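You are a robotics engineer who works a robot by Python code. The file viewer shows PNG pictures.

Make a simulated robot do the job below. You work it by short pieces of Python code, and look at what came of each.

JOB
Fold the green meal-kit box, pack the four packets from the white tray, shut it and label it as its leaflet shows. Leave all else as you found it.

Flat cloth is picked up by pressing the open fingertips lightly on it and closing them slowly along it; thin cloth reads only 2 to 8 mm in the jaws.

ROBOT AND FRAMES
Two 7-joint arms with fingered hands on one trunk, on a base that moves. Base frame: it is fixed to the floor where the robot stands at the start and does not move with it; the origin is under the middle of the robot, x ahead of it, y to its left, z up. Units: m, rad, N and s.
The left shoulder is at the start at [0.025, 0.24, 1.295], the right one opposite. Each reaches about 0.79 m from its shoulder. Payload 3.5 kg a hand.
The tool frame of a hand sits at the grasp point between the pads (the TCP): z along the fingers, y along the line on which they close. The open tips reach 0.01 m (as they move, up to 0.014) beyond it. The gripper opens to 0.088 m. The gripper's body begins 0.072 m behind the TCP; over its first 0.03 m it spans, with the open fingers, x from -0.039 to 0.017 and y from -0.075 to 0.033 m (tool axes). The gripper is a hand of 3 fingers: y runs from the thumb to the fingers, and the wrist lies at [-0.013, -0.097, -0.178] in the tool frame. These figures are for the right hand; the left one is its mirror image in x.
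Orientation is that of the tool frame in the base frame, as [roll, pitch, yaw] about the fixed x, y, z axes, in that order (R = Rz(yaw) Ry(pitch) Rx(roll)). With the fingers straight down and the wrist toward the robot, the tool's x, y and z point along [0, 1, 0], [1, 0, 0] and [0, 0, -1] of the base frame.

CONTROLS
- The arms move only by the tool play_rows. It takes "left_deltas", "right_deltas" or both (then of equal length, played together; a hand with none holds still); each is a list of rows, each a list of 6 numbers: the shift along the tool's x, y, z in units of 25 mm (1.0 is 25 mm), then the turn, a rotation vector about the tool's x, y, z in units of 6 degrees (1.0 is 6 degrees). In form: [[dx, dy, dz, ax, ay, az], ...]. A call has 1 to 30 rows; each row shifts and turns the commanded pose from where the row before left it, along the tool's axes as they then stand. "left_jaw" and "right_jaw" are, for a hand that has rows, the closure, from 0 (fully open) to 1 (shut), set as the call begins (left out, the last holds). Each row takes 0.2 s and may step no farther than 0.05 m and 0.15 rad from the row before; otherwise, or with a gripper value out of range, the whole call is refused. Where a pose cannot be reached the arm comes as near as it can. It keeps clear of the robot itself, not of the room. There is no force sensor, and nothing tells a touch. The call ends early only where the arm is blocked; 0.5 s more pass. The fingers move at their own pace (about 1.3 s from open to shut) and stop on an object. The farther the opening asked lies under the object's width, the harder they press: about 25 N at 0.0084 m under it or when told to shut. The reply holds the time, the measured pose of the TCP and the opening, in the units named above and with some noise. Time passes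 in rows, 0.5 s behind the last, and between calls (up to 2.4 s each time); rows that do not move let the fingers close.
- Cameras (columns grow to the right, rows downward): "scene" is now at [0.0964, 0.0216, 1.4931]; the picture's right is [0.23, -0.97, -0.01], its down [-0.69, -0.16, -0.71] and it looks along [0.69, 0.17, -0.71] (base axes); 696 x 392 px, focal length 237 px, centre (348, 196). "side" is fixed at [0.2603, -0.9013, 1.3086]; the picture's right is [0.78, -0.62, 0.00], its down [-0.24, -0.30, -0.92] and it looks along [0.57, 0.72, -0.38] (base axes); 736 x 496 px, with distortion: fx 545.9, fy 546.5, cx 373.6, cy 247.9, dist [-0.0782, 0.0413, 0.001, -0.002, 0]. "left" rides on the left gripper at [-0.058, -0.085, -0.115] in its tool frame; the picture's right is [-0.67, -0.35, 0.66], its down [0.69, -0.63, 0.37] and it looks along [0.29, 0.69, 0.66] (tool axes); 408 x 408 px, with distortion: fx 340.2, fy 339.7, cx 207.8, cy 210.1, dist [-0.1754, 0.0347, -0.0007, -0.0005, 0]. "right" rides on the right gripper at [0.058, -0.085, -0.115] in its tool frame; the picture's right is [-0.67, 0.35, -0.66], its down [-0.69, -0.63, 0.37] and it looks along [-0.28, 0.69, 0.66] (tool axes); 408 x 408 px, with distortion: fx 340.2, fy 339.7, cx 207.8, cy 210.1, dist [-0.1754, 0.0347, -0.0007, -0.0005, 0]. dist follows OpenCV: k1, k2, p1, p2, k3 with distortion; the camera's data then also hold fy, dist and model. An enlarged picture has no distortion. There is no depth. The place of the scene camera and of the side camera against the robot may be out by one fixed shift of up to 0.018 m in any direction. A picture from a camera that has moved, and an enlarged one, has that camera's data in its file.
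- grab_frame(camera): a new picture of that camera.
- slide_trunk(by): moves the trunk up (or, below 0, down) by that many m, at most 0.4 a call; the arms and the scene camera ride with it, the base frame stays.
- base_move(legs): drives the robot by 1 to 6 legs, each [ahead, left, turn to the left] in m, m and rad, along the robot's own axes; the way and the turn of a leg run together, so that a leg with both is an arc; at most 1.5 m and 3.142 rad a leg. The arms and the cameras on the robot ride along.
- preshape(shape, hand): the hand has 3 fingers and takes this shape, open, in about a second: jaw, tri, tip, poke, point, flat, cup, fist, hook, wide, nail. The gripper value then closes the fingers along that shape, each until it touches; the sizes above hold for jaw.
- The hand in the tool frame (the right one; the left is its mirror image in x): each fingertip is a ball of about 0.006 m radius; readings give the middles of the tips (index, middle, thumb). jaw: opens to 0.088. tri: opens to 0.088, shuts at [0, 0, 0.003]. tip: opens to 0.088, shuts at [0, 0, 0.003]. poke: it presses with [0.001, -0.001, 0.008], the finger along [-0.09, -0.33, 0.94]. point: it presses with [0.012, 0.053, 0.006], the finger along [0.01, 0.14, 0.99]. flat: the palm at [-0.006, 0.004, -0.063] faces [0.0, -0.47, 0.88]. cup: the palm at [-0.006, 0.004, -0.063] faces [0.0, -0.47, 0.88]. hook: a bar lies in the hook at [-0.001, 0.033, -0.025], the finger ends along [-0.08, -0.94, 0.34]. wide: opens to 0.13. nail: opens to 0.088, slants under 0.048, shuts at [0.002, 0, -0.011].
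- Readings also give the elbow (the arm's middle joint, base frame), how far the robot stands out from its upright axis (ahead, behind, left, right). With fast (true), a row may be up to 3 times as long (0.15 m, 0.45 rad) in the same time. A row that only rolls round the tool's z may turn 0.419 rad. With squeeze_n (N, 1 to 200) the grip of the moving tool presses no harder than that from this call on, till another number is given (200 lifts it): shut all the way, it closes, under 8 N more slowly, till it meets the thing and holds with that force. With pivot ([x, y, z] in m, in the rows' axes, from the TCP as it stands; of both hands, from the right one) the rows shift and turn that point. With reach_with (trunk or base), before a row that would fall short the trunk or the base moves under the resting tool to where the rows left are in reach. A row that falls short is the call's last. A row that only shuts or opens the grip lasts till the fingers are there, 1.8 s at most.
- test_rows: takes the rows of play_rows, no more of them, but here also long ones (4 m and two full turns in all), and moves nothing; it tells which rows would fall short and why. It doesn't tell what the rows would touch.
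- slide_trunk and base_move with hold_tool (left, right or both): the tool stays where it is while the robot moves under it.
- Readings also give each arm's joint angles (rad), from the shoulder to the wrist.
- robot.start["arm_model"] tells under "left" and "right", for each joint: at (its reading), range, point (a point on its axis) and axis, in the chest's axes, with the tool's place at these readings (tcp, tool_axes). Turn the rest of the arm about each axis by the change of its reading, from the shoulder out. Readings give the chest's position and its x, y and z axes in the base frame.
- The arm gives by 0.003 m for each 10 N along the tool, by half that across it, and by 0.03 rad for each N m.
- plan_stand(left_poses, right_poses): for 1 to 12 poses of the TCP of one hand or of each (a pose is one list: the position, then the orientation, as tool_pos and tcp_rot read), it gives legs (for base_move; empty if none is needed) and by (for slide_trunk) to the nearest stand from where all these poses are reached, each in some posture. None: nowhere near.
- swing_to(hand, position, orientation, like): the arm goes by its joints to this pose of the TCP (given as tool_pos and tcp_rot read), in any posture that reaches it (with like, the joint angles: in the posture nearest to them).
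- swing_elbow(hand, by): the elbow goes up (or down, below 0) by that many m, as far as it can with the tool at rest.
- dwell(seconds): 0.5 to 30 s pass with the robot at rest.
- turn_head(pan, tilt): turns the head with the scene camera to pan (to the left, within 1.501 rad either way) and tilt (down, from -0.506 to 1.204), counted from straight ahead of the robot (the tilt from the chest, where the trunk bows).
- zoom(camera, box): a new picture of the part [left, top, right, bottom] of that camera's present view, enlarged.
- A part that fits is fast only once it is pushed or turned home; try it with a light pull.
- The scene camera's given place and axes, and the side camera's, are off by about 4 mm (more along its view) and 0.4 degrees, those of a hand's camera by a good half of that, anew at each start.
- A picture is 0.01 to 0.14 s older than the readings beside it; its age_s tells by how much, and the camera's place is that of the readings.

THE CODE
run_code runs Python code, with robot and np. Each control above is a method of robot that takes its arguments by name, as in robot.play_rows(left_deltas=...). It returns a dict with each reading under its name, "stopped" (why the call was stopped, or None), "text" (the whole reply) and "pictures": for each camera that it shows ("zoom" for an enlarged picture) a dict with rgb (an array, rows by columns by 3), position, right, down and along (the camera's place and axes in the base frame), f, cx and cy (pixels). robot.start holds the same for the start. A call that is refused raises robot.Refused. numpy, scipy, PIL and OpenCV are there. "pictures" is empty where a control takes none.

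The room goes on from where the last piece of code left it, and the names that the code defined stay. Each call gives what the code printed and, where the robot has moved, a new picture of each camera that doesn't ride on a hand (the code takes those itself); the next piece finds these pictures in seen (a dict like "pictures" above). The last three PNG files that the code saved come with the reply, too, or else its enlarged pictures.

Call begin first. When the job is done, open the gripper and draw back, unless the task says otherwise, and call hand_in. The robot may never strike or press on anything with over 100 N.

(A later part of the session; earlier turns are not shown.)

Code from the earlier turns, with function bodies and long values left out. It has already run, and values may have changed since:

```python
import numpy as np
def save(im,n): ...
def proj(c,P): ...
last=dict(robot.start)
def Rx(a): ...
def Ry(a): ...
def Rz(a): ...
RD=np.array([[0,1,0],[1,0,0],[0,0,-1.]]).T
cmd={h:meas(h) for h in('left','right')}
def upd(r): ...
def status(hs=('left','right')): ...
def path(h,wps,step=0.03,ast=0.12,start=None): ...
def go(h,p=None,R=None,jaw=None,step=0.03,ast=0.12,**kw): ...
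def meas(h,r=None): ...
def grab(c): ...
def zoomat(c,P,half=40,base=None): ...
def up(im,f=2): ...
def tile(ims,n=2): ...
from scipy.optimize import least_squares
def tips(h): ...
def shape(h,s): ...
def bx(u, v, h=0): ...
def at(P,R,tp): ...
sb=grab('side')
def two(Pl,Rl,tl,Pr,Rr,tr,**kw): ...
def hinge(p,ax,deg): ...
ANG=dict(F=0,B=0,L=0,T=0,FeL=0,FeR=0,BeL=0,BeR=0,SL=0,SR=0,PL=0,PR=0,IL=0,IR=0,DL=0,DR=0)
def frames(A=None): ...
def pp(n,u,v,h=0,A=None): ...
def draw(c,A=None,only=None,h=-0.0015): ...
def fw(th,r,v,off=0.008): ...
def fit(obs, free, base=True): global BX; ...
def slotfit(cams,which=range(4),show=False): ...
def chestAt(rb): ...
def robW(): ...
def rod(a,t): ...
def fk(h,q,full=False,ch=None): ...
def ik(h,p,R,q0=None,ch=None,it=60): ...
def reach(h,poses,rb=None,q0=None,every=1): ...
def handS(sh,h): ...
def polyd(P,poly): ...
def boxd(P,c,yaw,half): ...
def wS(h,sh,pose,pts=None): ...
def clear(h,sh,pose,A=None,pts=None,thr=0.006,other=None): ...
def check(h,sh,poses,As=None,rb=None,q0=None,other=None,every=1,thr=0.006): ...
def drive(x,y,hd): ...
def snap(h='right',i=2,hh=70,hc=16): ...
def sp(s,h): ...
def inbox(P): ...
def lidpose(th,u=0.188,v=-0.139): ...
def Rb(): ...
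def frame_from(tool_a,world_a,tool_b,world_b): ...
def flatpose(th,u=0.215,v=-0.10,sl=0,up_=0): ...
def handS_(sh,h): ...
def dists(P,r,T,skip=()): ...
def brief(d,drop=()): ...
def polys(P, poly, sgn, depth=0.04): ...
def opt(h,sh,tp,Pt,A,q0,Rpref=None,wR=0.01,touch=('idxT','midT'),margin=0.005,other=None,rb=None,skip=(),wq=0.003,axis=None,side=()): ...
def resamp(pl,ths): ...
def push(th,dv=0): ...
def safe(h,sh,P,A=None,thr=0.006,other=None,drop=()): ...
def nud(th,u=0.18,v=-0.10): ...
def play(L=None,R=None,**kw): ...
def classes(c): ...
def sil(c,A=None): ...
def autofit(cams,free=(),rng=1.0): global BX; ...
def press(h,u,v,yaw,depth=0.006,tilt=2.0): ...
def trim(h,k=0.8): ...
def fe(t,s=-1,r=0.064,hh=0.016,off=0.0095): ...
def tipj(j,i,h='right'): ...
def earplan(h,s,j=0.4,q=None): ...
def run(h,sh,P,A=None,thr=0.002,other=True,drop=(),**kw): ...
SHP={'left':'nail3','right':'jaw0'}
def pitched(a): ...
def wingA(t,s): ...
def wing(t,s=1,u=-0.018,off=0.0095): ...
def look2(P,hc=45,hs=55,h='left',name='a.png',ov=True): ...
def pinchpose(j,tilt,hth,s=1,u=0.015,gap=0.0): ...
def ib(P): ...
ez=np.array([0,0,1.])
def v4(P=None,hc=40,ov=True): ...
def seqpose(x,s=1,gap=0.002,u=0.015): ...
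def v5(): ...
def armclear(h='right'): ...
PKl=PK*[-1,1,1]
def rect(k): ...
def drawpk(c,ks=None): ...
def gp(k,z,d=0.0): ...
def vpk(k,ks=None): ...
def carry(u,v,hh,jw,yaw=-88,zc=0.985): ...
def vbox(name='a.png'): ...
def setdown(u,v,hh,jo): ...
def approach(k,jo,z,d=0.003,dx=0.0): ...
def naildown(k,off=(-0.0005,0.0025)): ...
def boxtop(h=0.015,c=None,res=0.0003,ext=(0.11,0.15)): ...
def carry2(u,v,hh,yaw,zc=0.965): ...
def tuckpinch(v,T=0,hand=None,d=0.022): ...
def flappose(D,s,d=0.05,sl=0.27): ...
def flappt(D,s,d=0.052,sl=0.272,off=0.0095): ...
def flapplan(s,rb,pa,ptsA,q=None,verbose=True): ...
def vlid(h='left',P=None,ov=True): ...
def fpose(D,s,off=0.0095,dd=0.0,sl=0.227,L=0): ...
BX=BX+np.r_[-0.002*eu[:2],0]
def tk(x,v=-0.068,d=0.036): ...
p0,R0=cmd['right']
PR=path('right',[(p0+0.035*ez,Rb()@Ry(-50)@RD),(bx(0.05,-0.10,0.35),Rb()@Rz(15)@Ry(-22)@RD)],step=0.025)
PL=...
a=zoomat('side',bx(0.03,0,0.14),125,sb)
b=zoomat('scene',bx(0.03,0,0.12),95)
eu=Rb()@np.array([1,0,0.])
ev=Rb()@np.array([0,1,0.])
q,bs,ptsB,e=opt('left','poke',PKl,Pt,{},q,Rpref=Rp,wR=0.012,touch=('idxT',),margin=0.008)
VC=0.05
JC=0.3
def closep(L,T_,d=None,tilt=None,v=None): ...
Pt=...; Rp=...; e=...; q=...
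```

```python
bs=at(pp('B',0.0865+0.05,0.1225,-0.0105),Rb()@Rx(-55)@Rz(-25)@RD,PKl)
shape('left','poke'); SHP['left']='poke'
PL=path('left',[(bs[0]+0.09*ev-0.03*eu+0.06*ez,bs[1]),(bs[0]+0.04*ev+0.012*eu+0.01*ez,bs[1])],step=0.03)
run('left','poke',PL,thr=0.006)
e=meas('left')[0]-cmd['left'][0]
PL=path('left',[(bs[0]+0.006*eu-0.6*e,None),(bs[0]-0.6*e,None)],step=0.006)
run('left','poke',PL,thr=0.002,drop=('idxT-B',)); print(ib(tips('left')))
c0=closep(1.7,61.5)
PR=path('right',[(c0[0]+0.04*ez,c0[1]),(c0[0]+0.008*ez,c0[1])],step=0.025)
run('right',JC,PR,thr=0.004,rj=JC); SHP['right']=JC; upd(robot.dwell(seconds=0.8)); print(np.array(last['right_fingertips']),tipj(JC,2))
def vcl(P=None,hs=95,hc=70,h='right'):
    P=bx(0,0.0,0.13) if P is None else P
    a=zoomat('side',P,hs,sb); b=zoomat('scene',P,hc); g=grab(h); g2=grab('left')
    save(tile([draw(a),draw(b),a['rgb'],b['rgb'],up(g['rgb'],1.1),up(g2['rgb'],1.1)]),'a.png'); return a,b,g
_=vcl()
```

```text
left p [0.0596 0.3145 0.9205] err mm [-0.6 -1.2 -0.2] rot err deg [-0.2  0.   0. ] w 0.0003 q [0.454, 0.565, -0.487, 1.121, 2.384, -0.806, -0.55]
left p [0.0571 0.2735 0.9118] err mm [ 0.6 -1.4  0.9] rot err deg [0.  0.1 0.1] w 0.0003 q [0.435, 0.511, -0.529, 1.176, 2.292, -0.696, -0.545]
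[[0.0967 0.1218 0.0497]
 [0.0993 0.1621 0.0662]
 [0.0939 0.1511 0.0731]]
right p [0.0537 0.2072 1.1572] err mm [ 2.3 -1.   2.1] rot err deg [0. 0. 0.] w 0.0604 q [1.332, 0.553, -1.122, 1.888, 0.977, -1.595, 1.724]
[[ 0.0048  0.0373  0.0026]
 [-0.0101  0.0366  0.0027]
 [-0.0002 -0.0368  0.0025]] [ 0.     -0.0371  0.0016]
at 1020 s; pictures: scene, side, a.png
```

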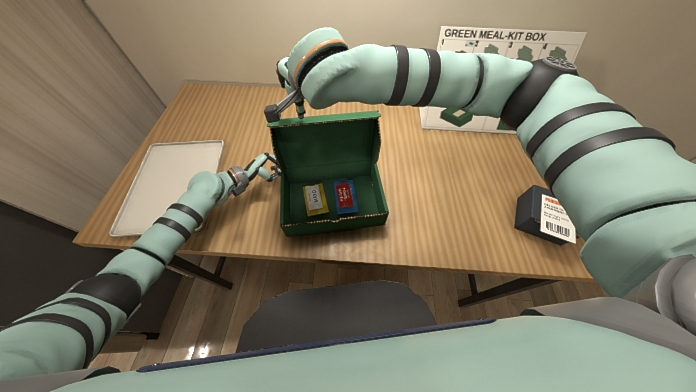

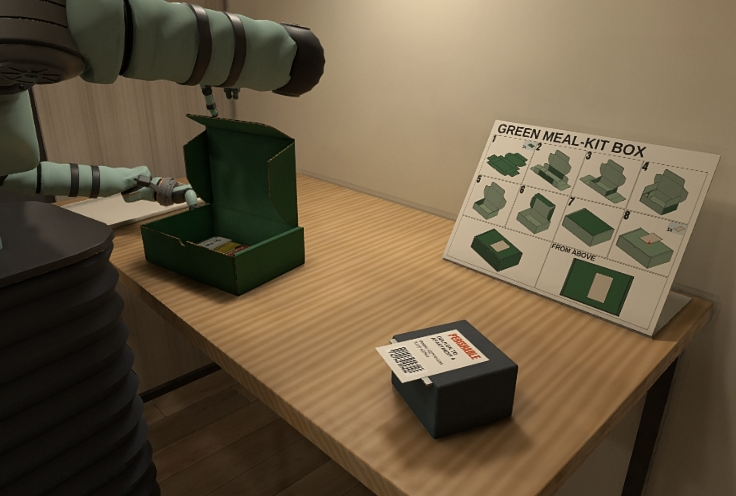

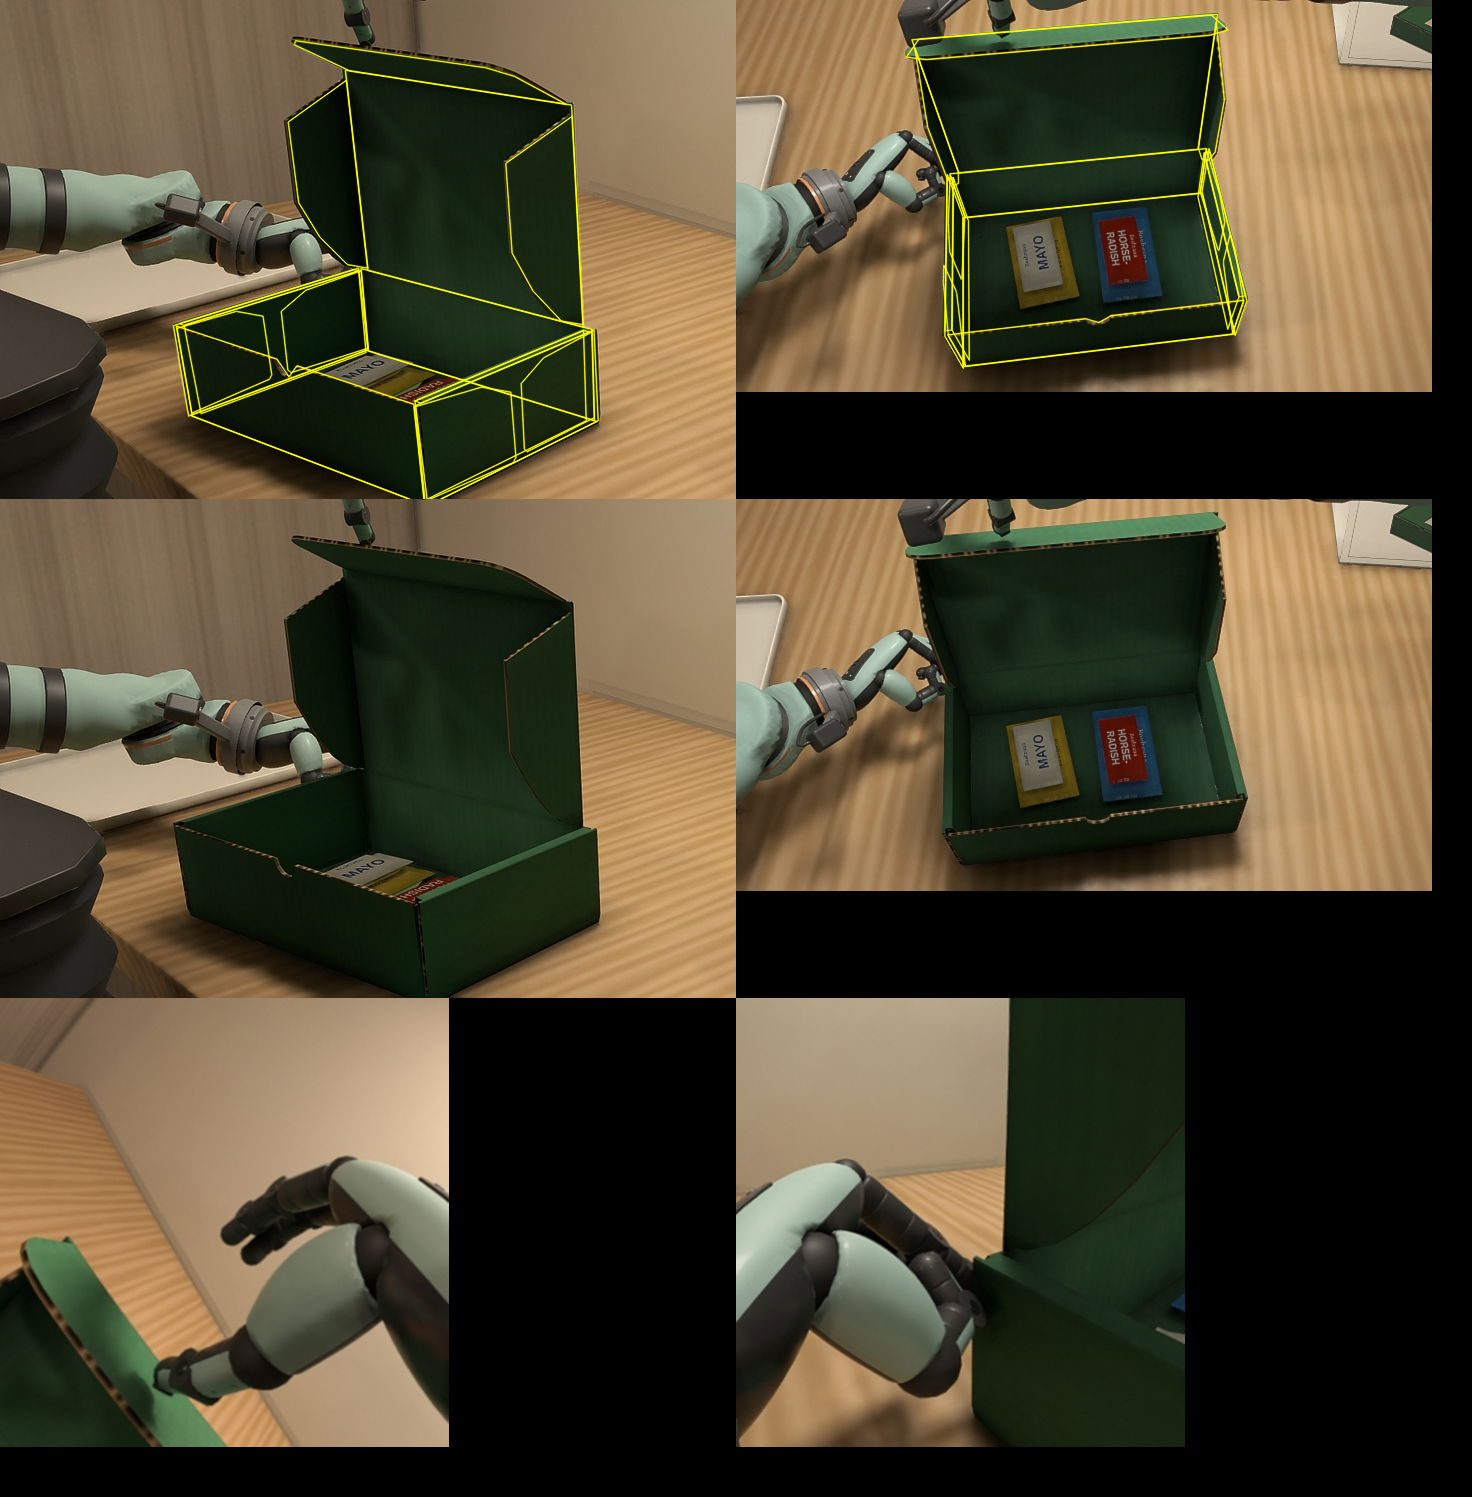

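```python
def cp(L,T_,**k):
    return closep(L,T_,d=0.05-0.0062*np.radians(L+T_-63-np.interp(L,[0,70],[0,6])),**k)
seq=[(1.7,61.5),(2,68),(2.5,75),(3,82),(4,88),(6,92)]+[(L,np.interp(L,[6,38],[92,95])) for L in np.arange(9,39,2.9)]
play(R=[cp(*s_) for s_ in seq]); print(ib(tips('right'))[2],ib(cp(*seq[-1])[0]+cp(*seq[-1])[1]@tipj(JC,2)),ib(tips('left'))[0])
ANG.update(L=seq[-1][0],T=seq[-1][1])
_=vcl(bx(0,0,0.11),hs=85,hc=60)
```

```text
right p [-0.0448  0.1889  1.0645] err mm [-1.  -0.4  1.4] rot err deg [-0.1  0.5 -0.2] w 0.0647 q [1.077, 0.482, -1.302, 2.15, 0.684, -1.85, 2.011]
[-0.0509  0.0496  0.1849] [[-0.0486  0.05    0.1854]] [0.0971 0.1226 0.0488]
at 1023 s; pictures: scene, side, a.png
```

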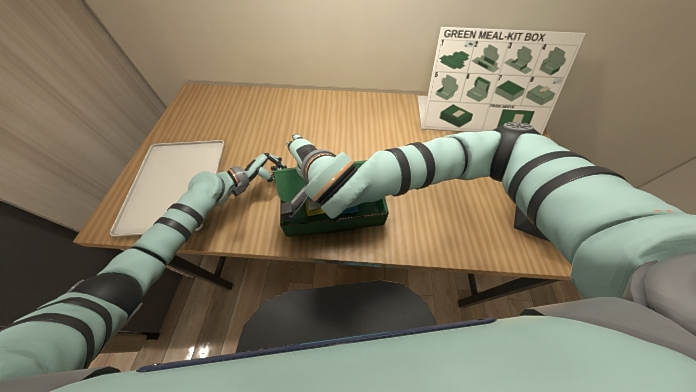

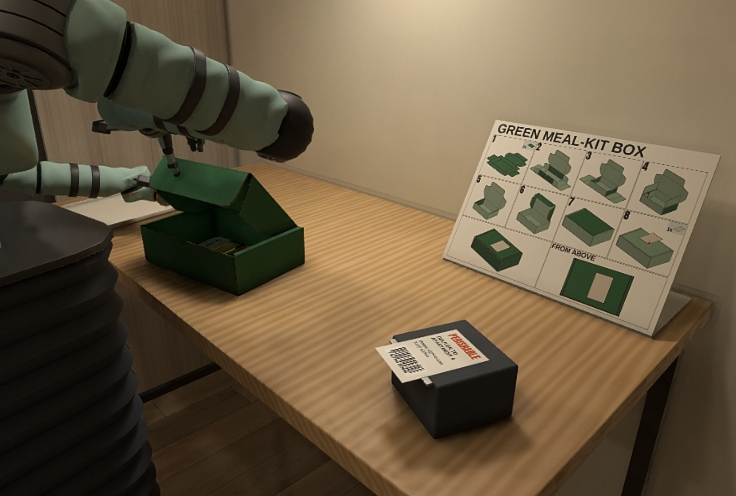

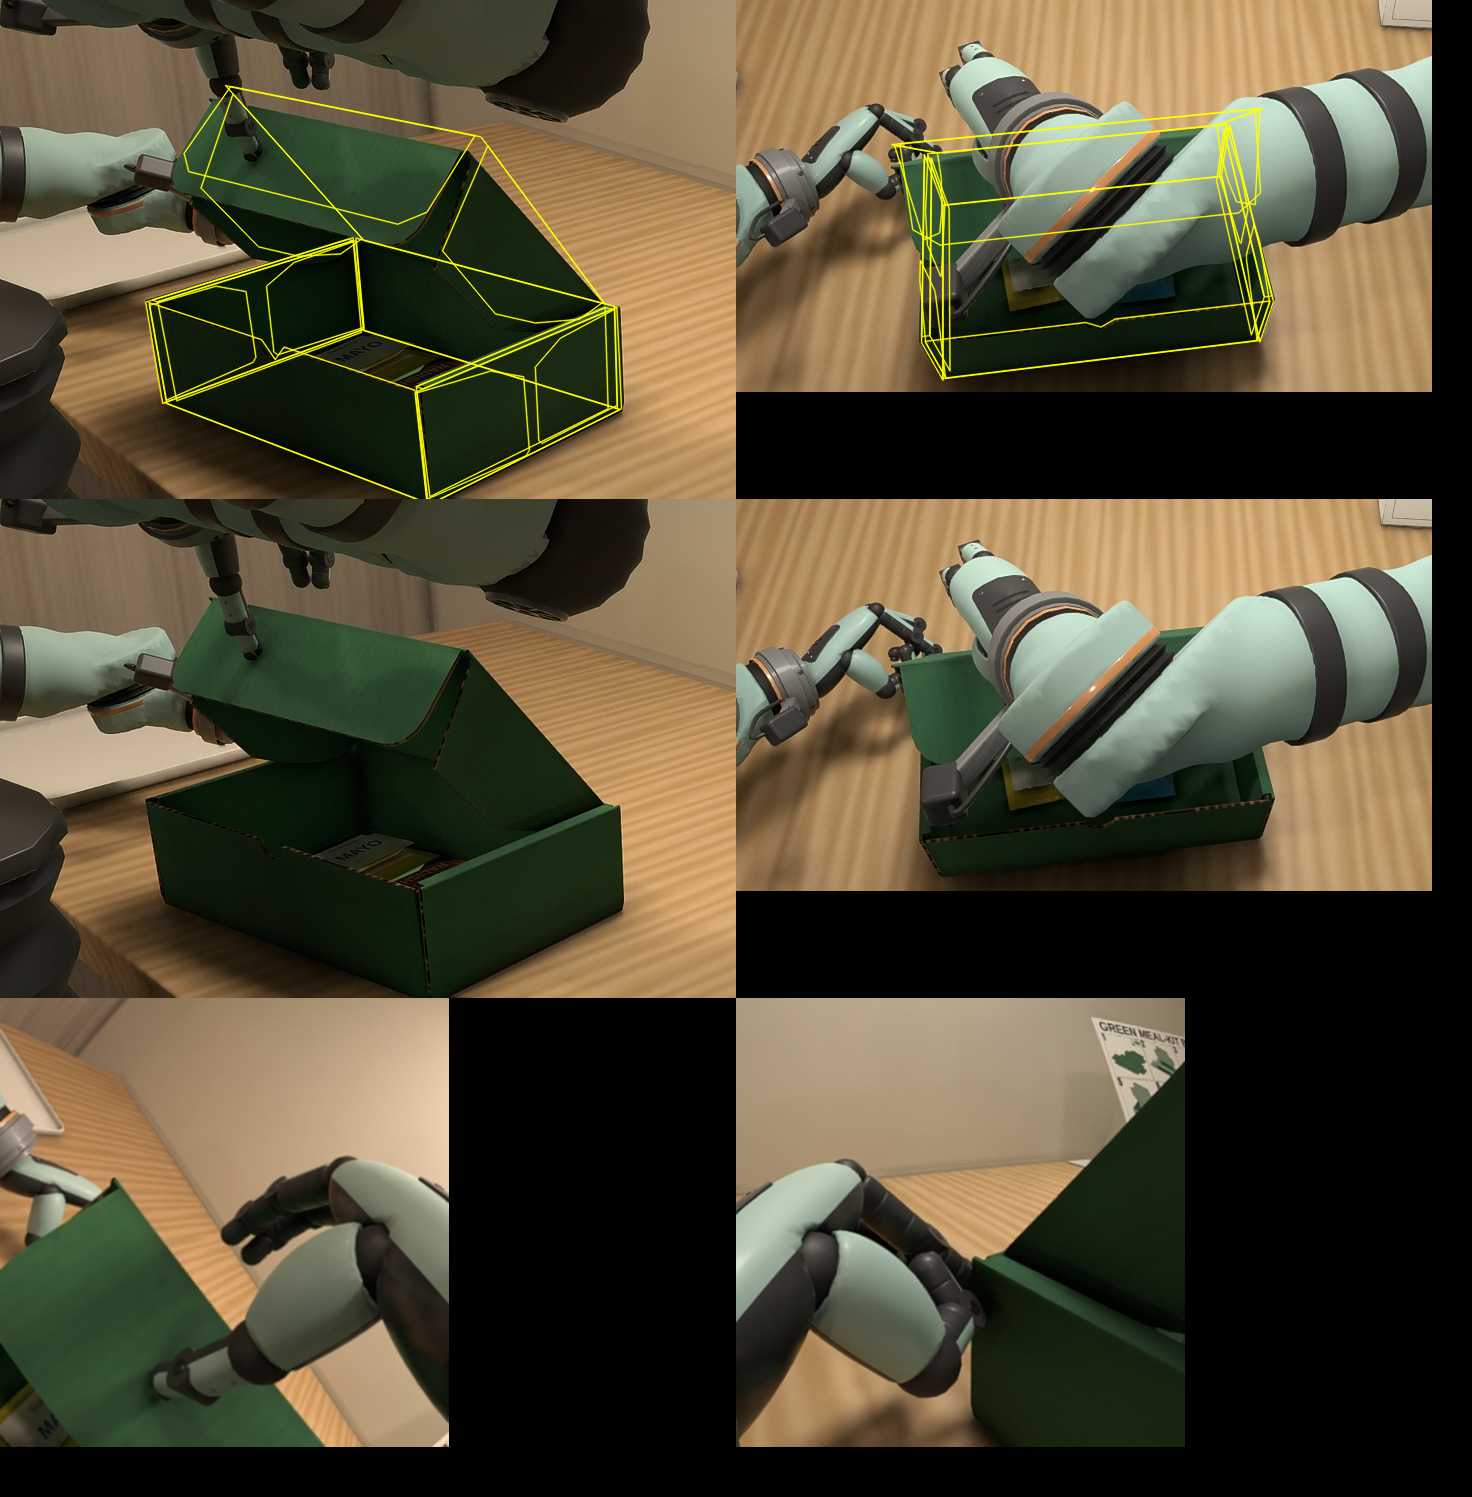

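```python
a,b,g=_
def fitLT(a,obs):
    def f(x): return np.concatenate([proj(a,pp('T',s_,v_,-0.0015,{'L':x[0],'T':x[1]}))[0]-np.array(px) for (s_,v_),px in obs])
    r=least_squares(f,[ANG['L'],ANG['T']]); print(r.x,np.round(r.fun,1)); ANG.update(L=float(r.x[0]),T=float(r.x[1]))
def thumbon():
    T=frames()['T']; q=(tips('right')[2]-T[:3,3])@T[:3,:3]; return np.round([q[0]-0.329,q[1],q[2]],4)
fitLT(a,[((0.329,-0.116),(463,153)),((0.329,0.116),(220,103)),((0.397,-0.10),(392,244)),((0.397,0.10),(186,196))])
print(thumbon())
save(tile([draw(a),draw(b),draw(g)]),'a.png')
```

```text
[42.4917 96.7509] [-0.2 -0.7 -1.4 -2.   0.9  3.9 -1.4 -3.1]
[ 0.0306  0.0496 -0.0131]
at 1023 s; pictures: a.png
```

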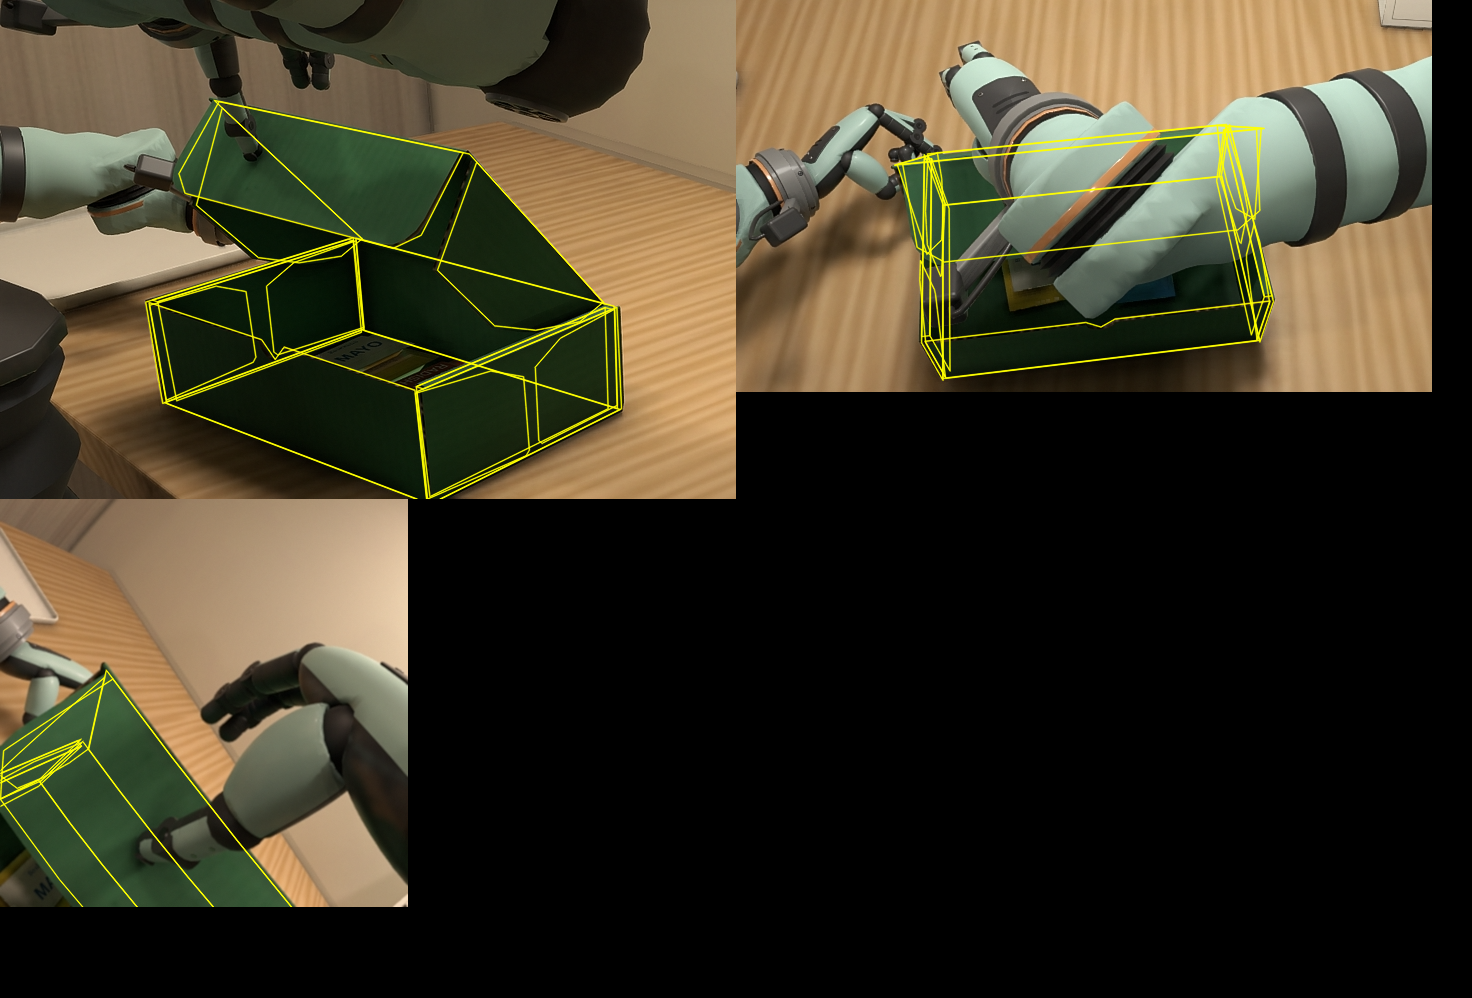

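```python
def rebase():
    global BS
    t=thumbon(); p,R=cmd['right']; BS=dict(L=ANG['L'],T=ANG['T'],d=t[0],off=t[2],c=p+R@tipj(JC,2),tilt=np.degrees(np.arcsin(R[2,1])))
def cq(L,T_,tilt):
    d=BS['d']-0.0062*np.radians(L+T_-BS['L']-BS['T']-(tilt-BS['tilt']))
    f=lambda L,T_,d: pp('T',0.329+d,VC,BS['off'],{'L':L,'T':T_})
    return at(BS['c']+f(L,T_,d)-f(BS['L'],BS['T'],BS['d']),Rb()@Rz(20)@Ry(-tilt)@RD,tipj(JC,2))
rebase(); print(BS)
for L,T_,tl in[(55,100,21),(62,102,19),(70,102,17),(74,101,17),(77,100,17)]:
    ps=cq(L,T_,tl); print(L,brief(clear('right',JC,ps,{'L':L,'T':T_},None,0.015)))
seq=[(L,np.interp(L,[BS['L'],55,62],[BS['T'],100,102]),np.interp(L,[BS['L'],62],[BS['tilt'],19])) for L in np.linspace(BS['L']+2.4,62,8)]
play(R=[cq(*s_) for s_ in seq]); ANG.update(L=62,T=102)
a,b,g=vcl(bx(-0.01,0,0.09),hs=75,hc=55)
```

```text
{'L': 42.49168320868286, 'T': 96.7508599411235, 'd': np.float64(0.0306), 'off': np.float64(-0.0131), 'c': array([-0.0724,  0.1719,  1.0469]), 'tilt': np.float64(23.257142857142846)}
55 thb2-T:10 thbT-T:2
62 thb2-L:12 thbT-L:12 thb2-T:7 thbT-T:2
70 idxT-L:8 midT-L:10 thb2-L:8 thbT-L:9 thb2-T:5 thbT-T:1
74 idx2-L:15 idxT-L:4 midT-L:6 thb2-L:7 thbT-L:8 thb2-T:4 thbT-T:1
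77 thbT-F:10 idx2-L:12 idxT-L:2 midT-L:3 thb1-L:15 thb2-L:6 thbT-L:8 thb1-T:15 thb2-T:3 thbT-T:1
right p [-0.0684  0.1848  1.0099] err mm [0.1 0.1 1.3] rot err deg [-0.4  0.4 -0.4] w 0.0606 q [0.997, 0.442, -1.395, 2.105, 0.616, -1.829, 2.037]
at 1025 s; pictures: scene, side, a.png
```

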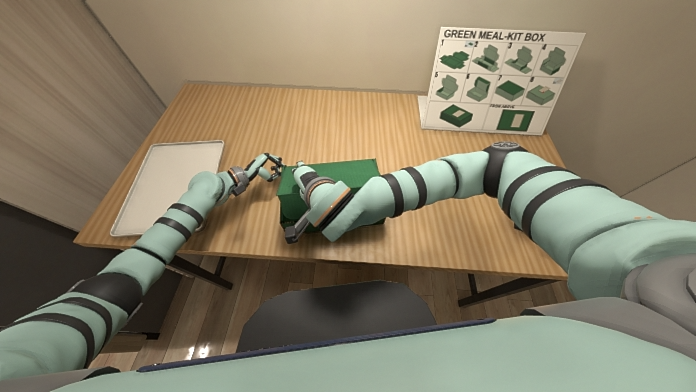

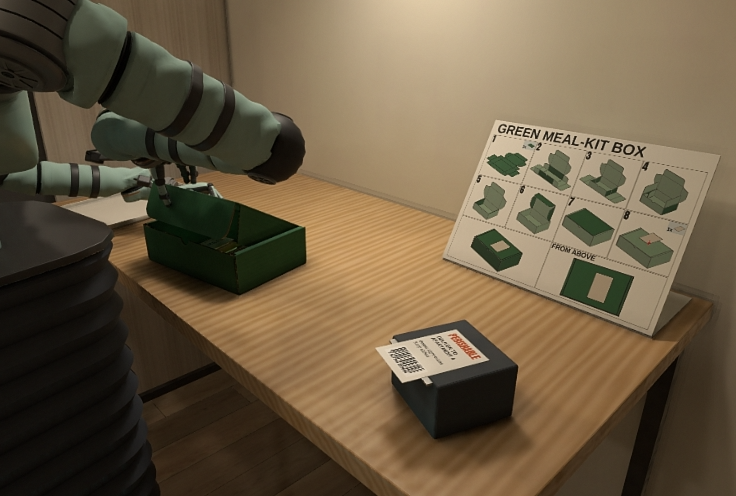

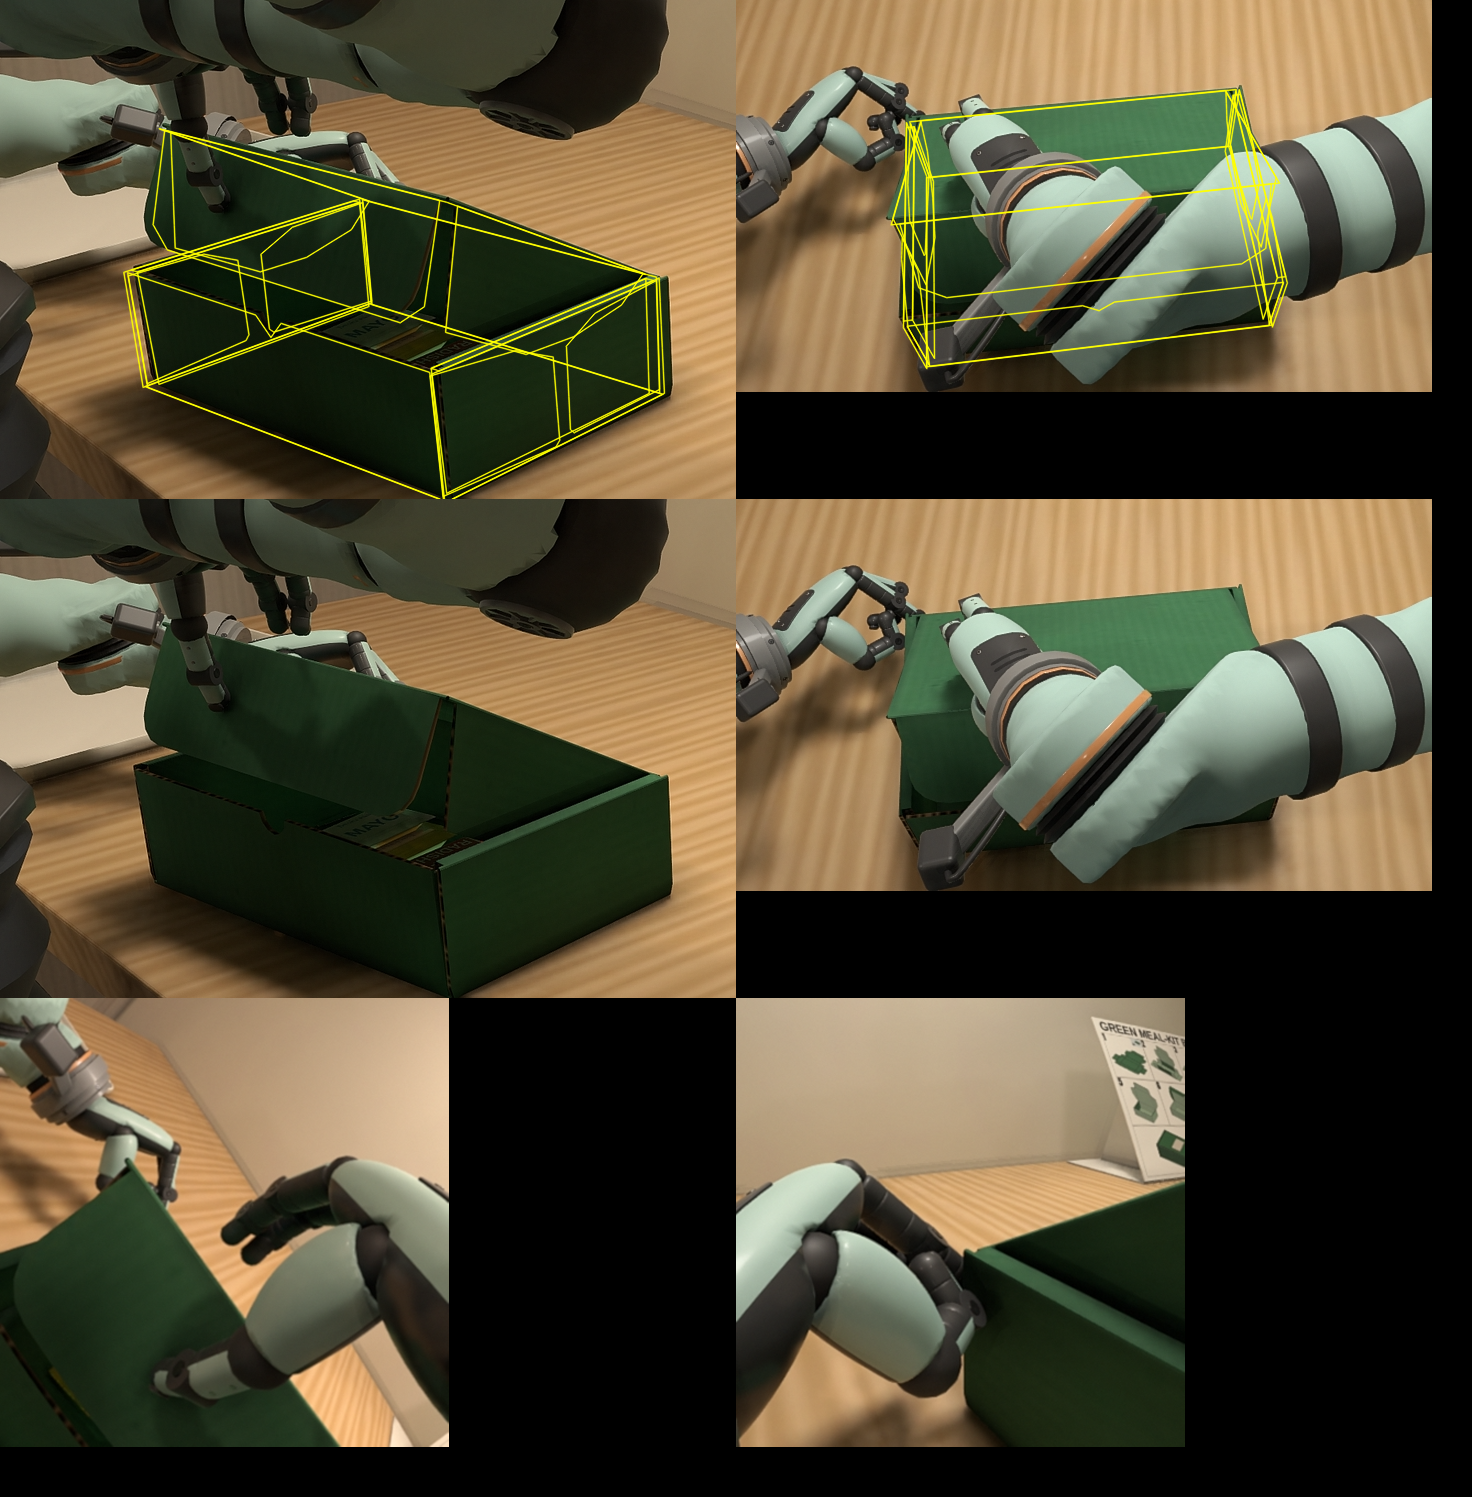

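```python
def fitall(obs,free=('L','T')):
    global BX
    x0=np.r_[BX,[ANG[k] for k in free]]
    def f(x):
        global BX
        BX=np.array(x[:3]); A={k:x[3+i] for i,k in enumerate(free)}
        return np.concatenate([proj(c,pp(n,s_,v_,h_,A))[0]-np.array(px) for c,(n,s_,v_,h_),px in obs])
    r=least_squares(f,x0,x_scale=[0.001,0.001,0.3]+[1]*len(free)); f(r.x)
    for i,k in enumerate(free): ANG[k]=float(r.x[3+i])
    print(np.round(r.x,4),np.round(r.fun,1))
obs=[(a,('SR',-0.088,-0.207,-0.003),(441,370)),(a,('SR',-0.088,-0.1325,-0.003),(450,496)),(a,('SR',0.088,-0.207,-0.003),(668,278)),(a,('SR',0.088,-0.1325,-0.003),(671,396)),(a,('SL',-0.088,0.207,-0.003),(134,267)),
 (b,('SL',-0.088,0.207,-0.003),(900-736,318)),(b,('SR',0.088,-0.207,-0.003),(1242-736,86)),
 (a,('T',0.329,-0.116,-0.0015),(441,199)),(a,('T',0.329,0.116,-0.0015),(163,129)),(a,('T',0.397,-0.10,-0.0015),(385,318)),(a,('T',0.397,0.10,-0.0015),(165,249)),(b,('T',0.397,0.10,-0.0015),(932-736,303))]
fitall(obs); print(thumbon(),ib(pp('T',0.397,0,-0.003)),ib(tips('left'))[0])
z=zoomat('side',bx(-0.08,-0.05,0.09),32,sb); z2=zoomat('scene',bx(-0.08,0.1,0.09),18)
save(tile([draw(a),draw(b),draw(z),draw(z2),z['rgb'],z2['rgb']]),'a.png')
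```

```text
[-0.0093  0.135  10.3903 62.6789 92.9524] [-4.7  0.3 -1.   2.7 -3.1 -2.1 -0.9 -5.  -3.1 -0.2 -3.1 -0.5 -3.  -1.1  0.9  1.6  9.3  0.5  3.   2.8 -5.6 -2.3  9.7 -2.9]
[ 0.0286  0.0475 -0.0148] [[-0.0898 -0.      0.0934]] [0.0917 0.1211 0.0491]
at 1025 s; pictures: a.png
```

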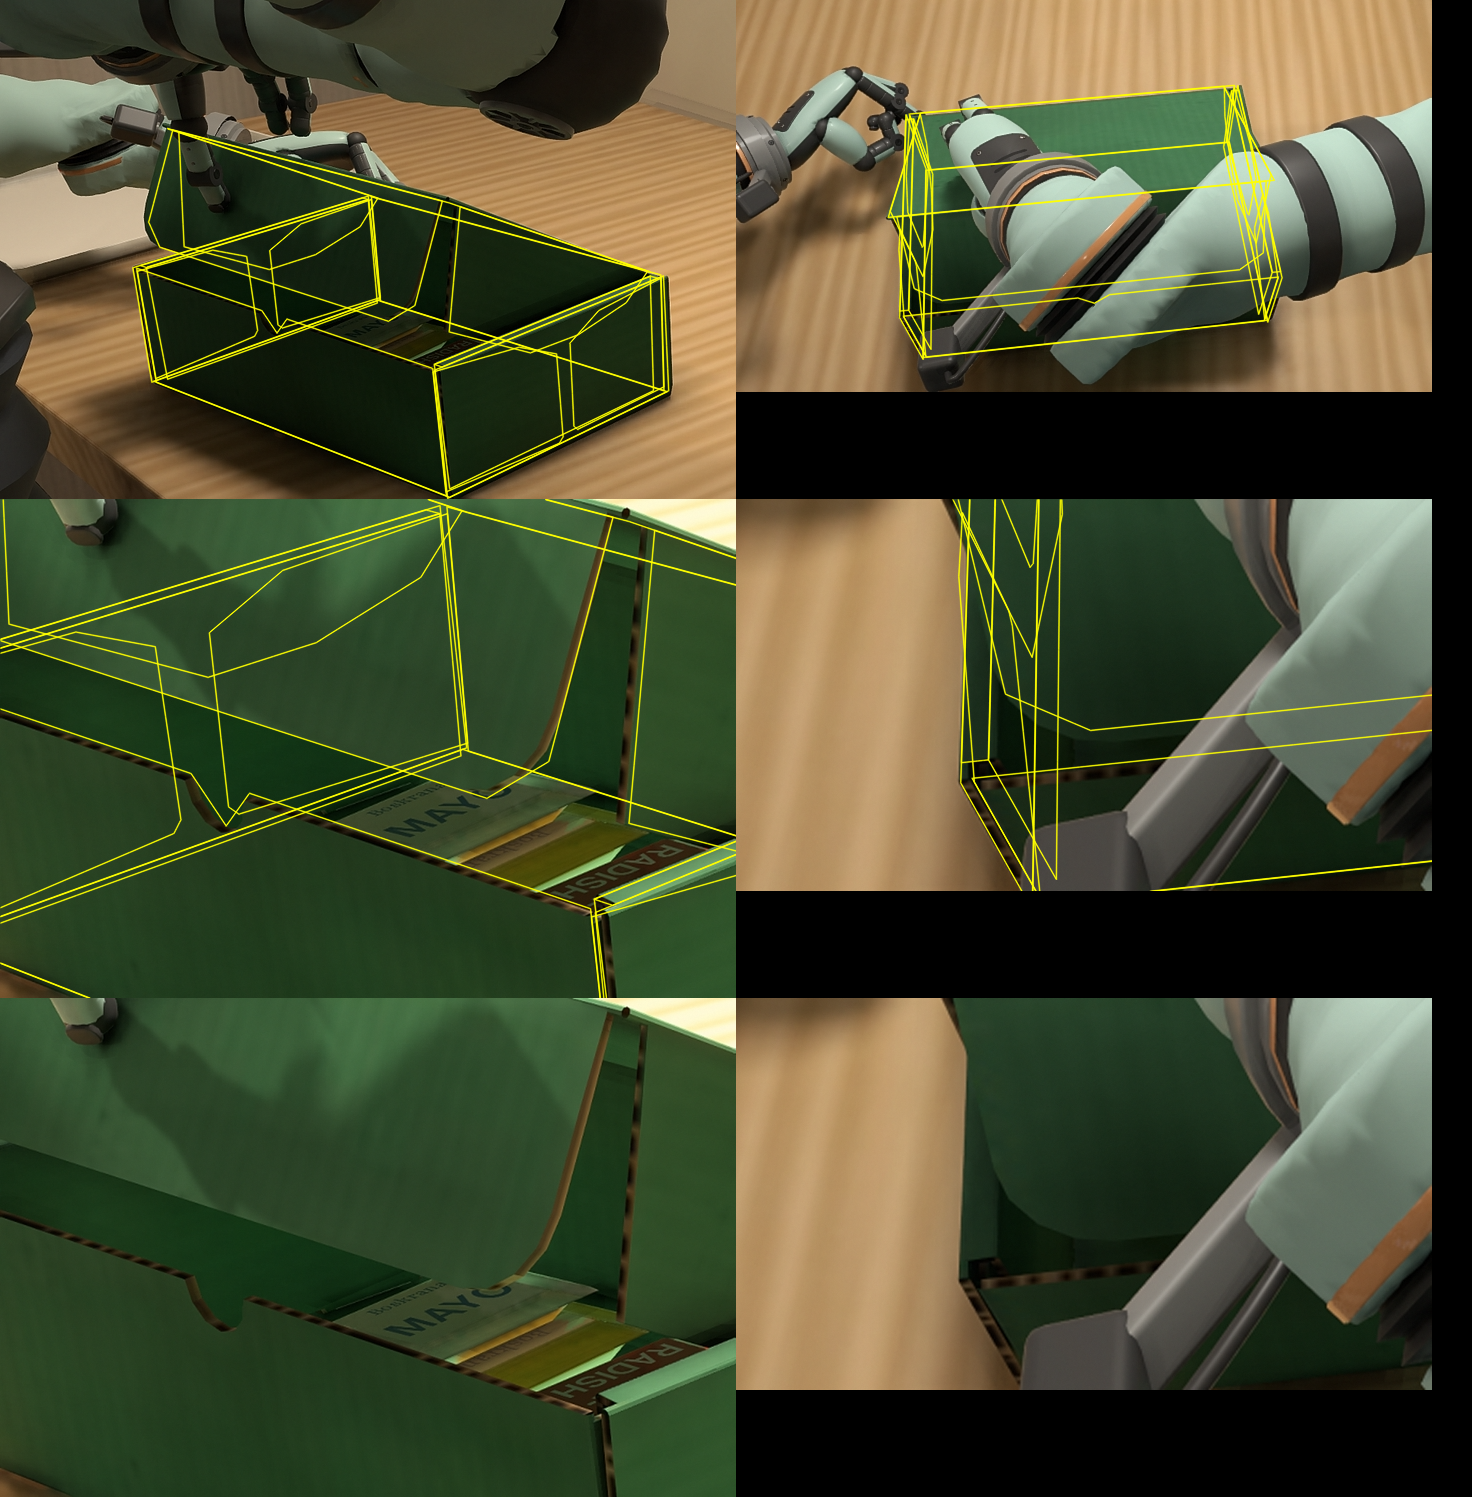

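```python
ANG['T']=92.0; ANG['L']=62.4
eu=Rb()@np.array([1,0,0.]); ev=Rb()@np.array([0,1,0.])
rebase()
play(R=[cq(62.4+i*0.5,92+i*3,BS['tilt']) for i in (1,2,3)]); ANG.update(L=63.9,T=101)
def ventry():
    z=zoomat('side',bx(-0.08,-0.05,0.09),32,sb); z2=zoomat('scene',bx(-0.08,0.1,0.09),18); gl=grab('left')
    save(tile([draw(z),draw(z2),z['rgb'],z2['rgb'],gl['rgb'],grab('right')['rgb']]),'a.png'); return z,z2
print(ib(tips('left'))[0],thumbon()); z,z2=ventry()
```

```text
right p [-0.0669  0.1834  1.0029] err mm [-1.  -1.5  1.3] rot err deg [ 0.1  0.3 -0.1] w 0.0623 q [0.984, 0.443, -1.405, 2.094, 0.588, -1.817, 2.046]
[0.0922 0.1216 0.0492] [ 0.0293  0.0454 -0.0153]
at 1027 s; pictures: scene, side, a.png
```

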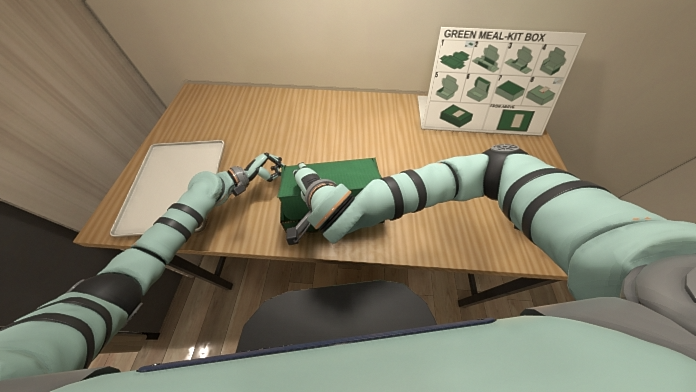

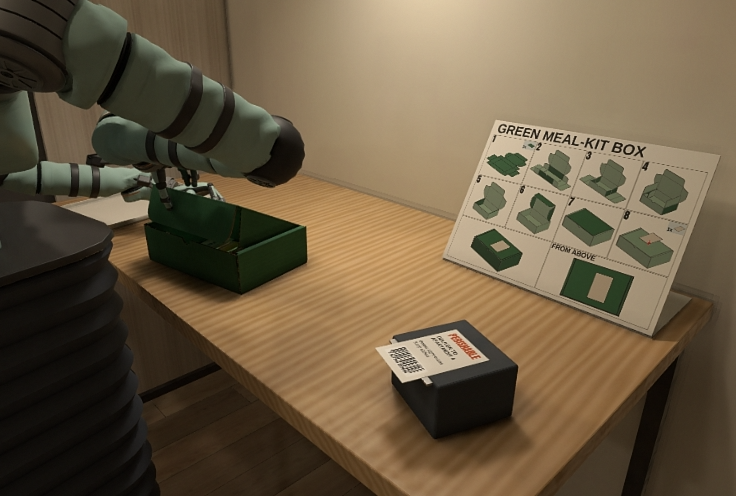

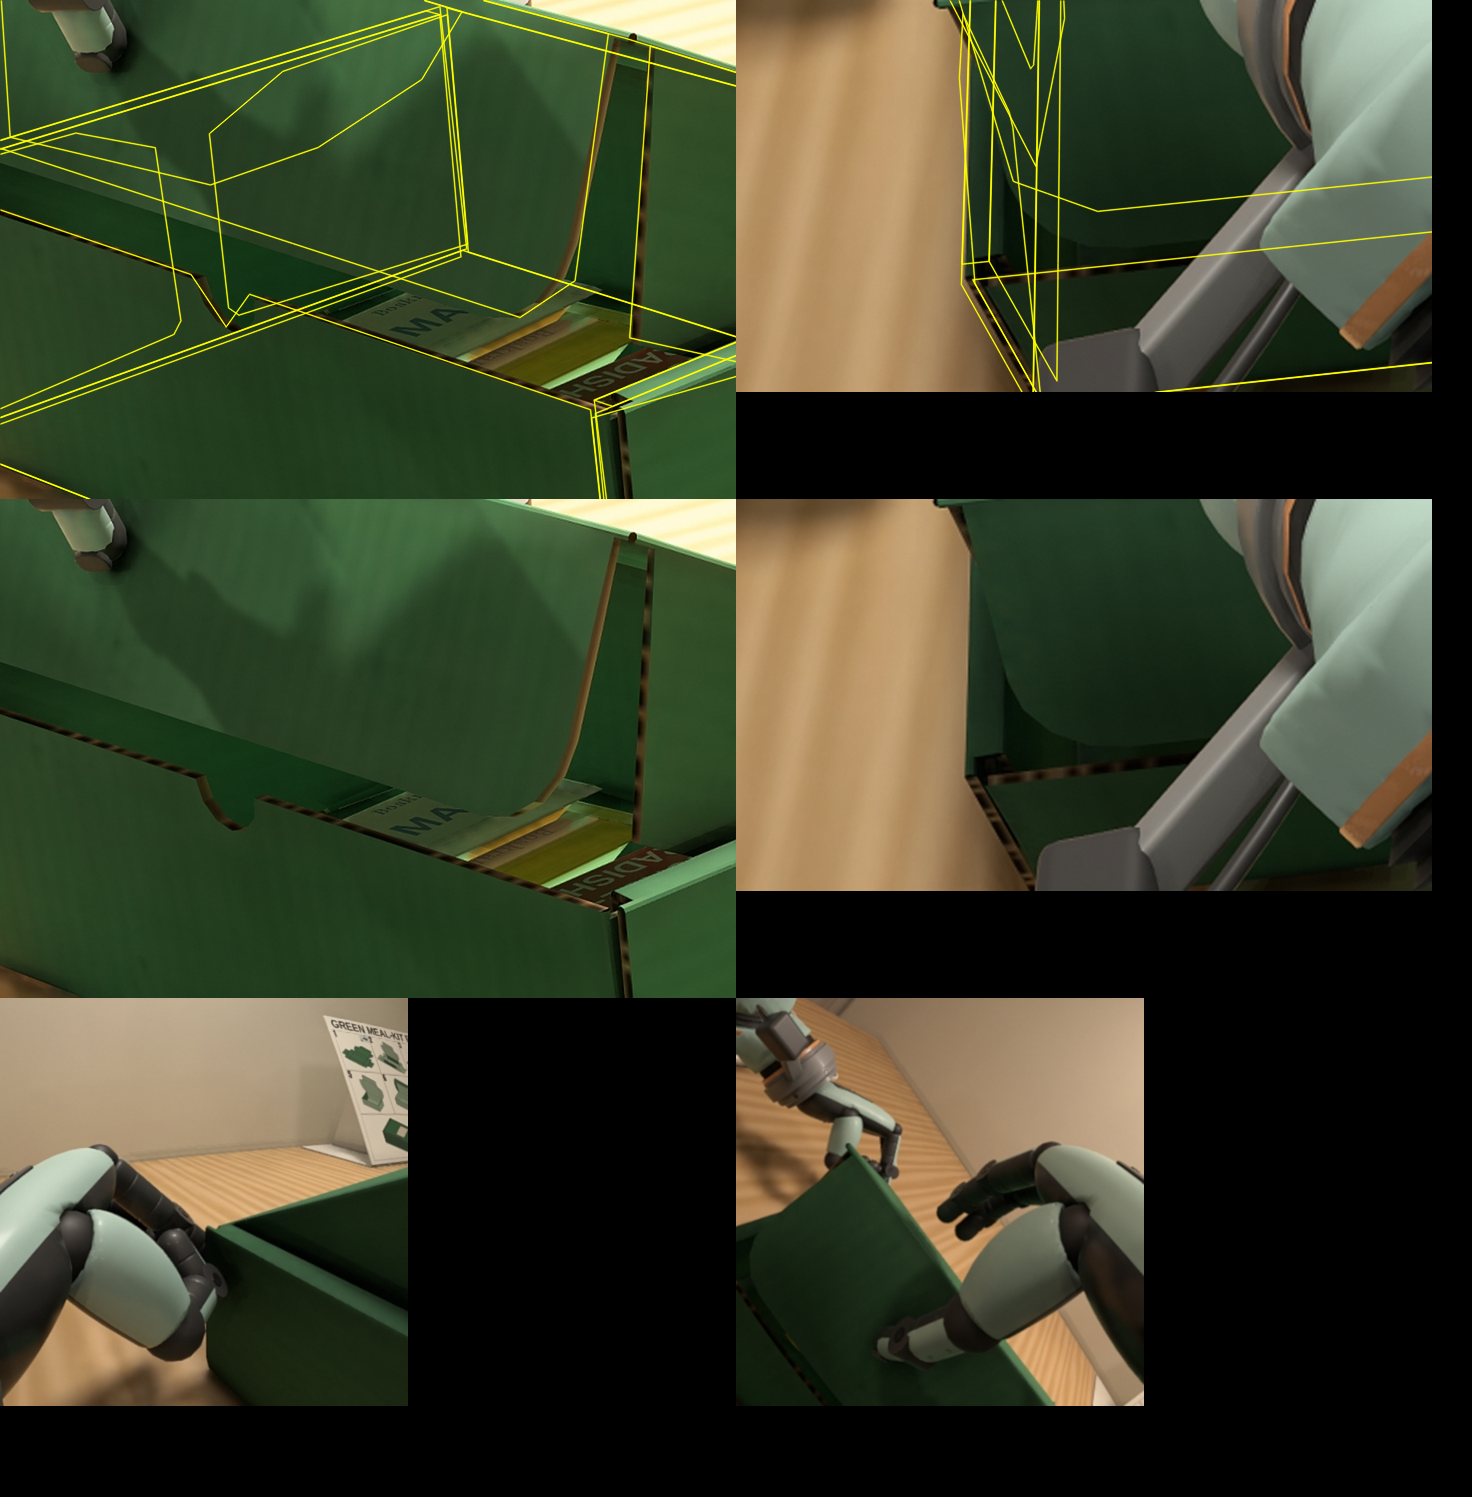

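```python
a=zoomat('side',bx(-0.01,0,0.07),68,sb); b=zoomat('scene',bx(-0.01,0,0.07),48)
ANG.update(T=96,L=64.5)
autofit([a,b],free=('L',),rng=0.4)
save(tile([draw(a),draw(b),a['rgb'],b['rgb']]),'a.png'); print(ib(tips('left')),thumbon()); status()
```

```text
BX [-0.0085  0.1324 10.6458] {'L': 63.8} 7311
[[0.0924 0.1239 0.0492]
 [0.0927 0.1654 0.0652]
 [0.0874 0.1543 0.0721]] [ 0.0307  0.0485 -0.0128]
left p [0.0582 0.2751 0.9109] err mm [1.7 0.2 0. ] rot err deg [-0.1 -0.   0.2] w 0.0003 q [0.436, 0.508, -0.525, 1.166, 2.295, -0.702, -0.55]
right p [-0.0669  0.1834  1.0029] err mm [-1.  -1.5  1.3] rot err deg [ 0.1  0.3 -0.1] w 0.0623 q [0.984, 0.443, -1.405, 2.094, 0.588, -1.817, 2.046]
at 1027 s; pictures: a.png
```

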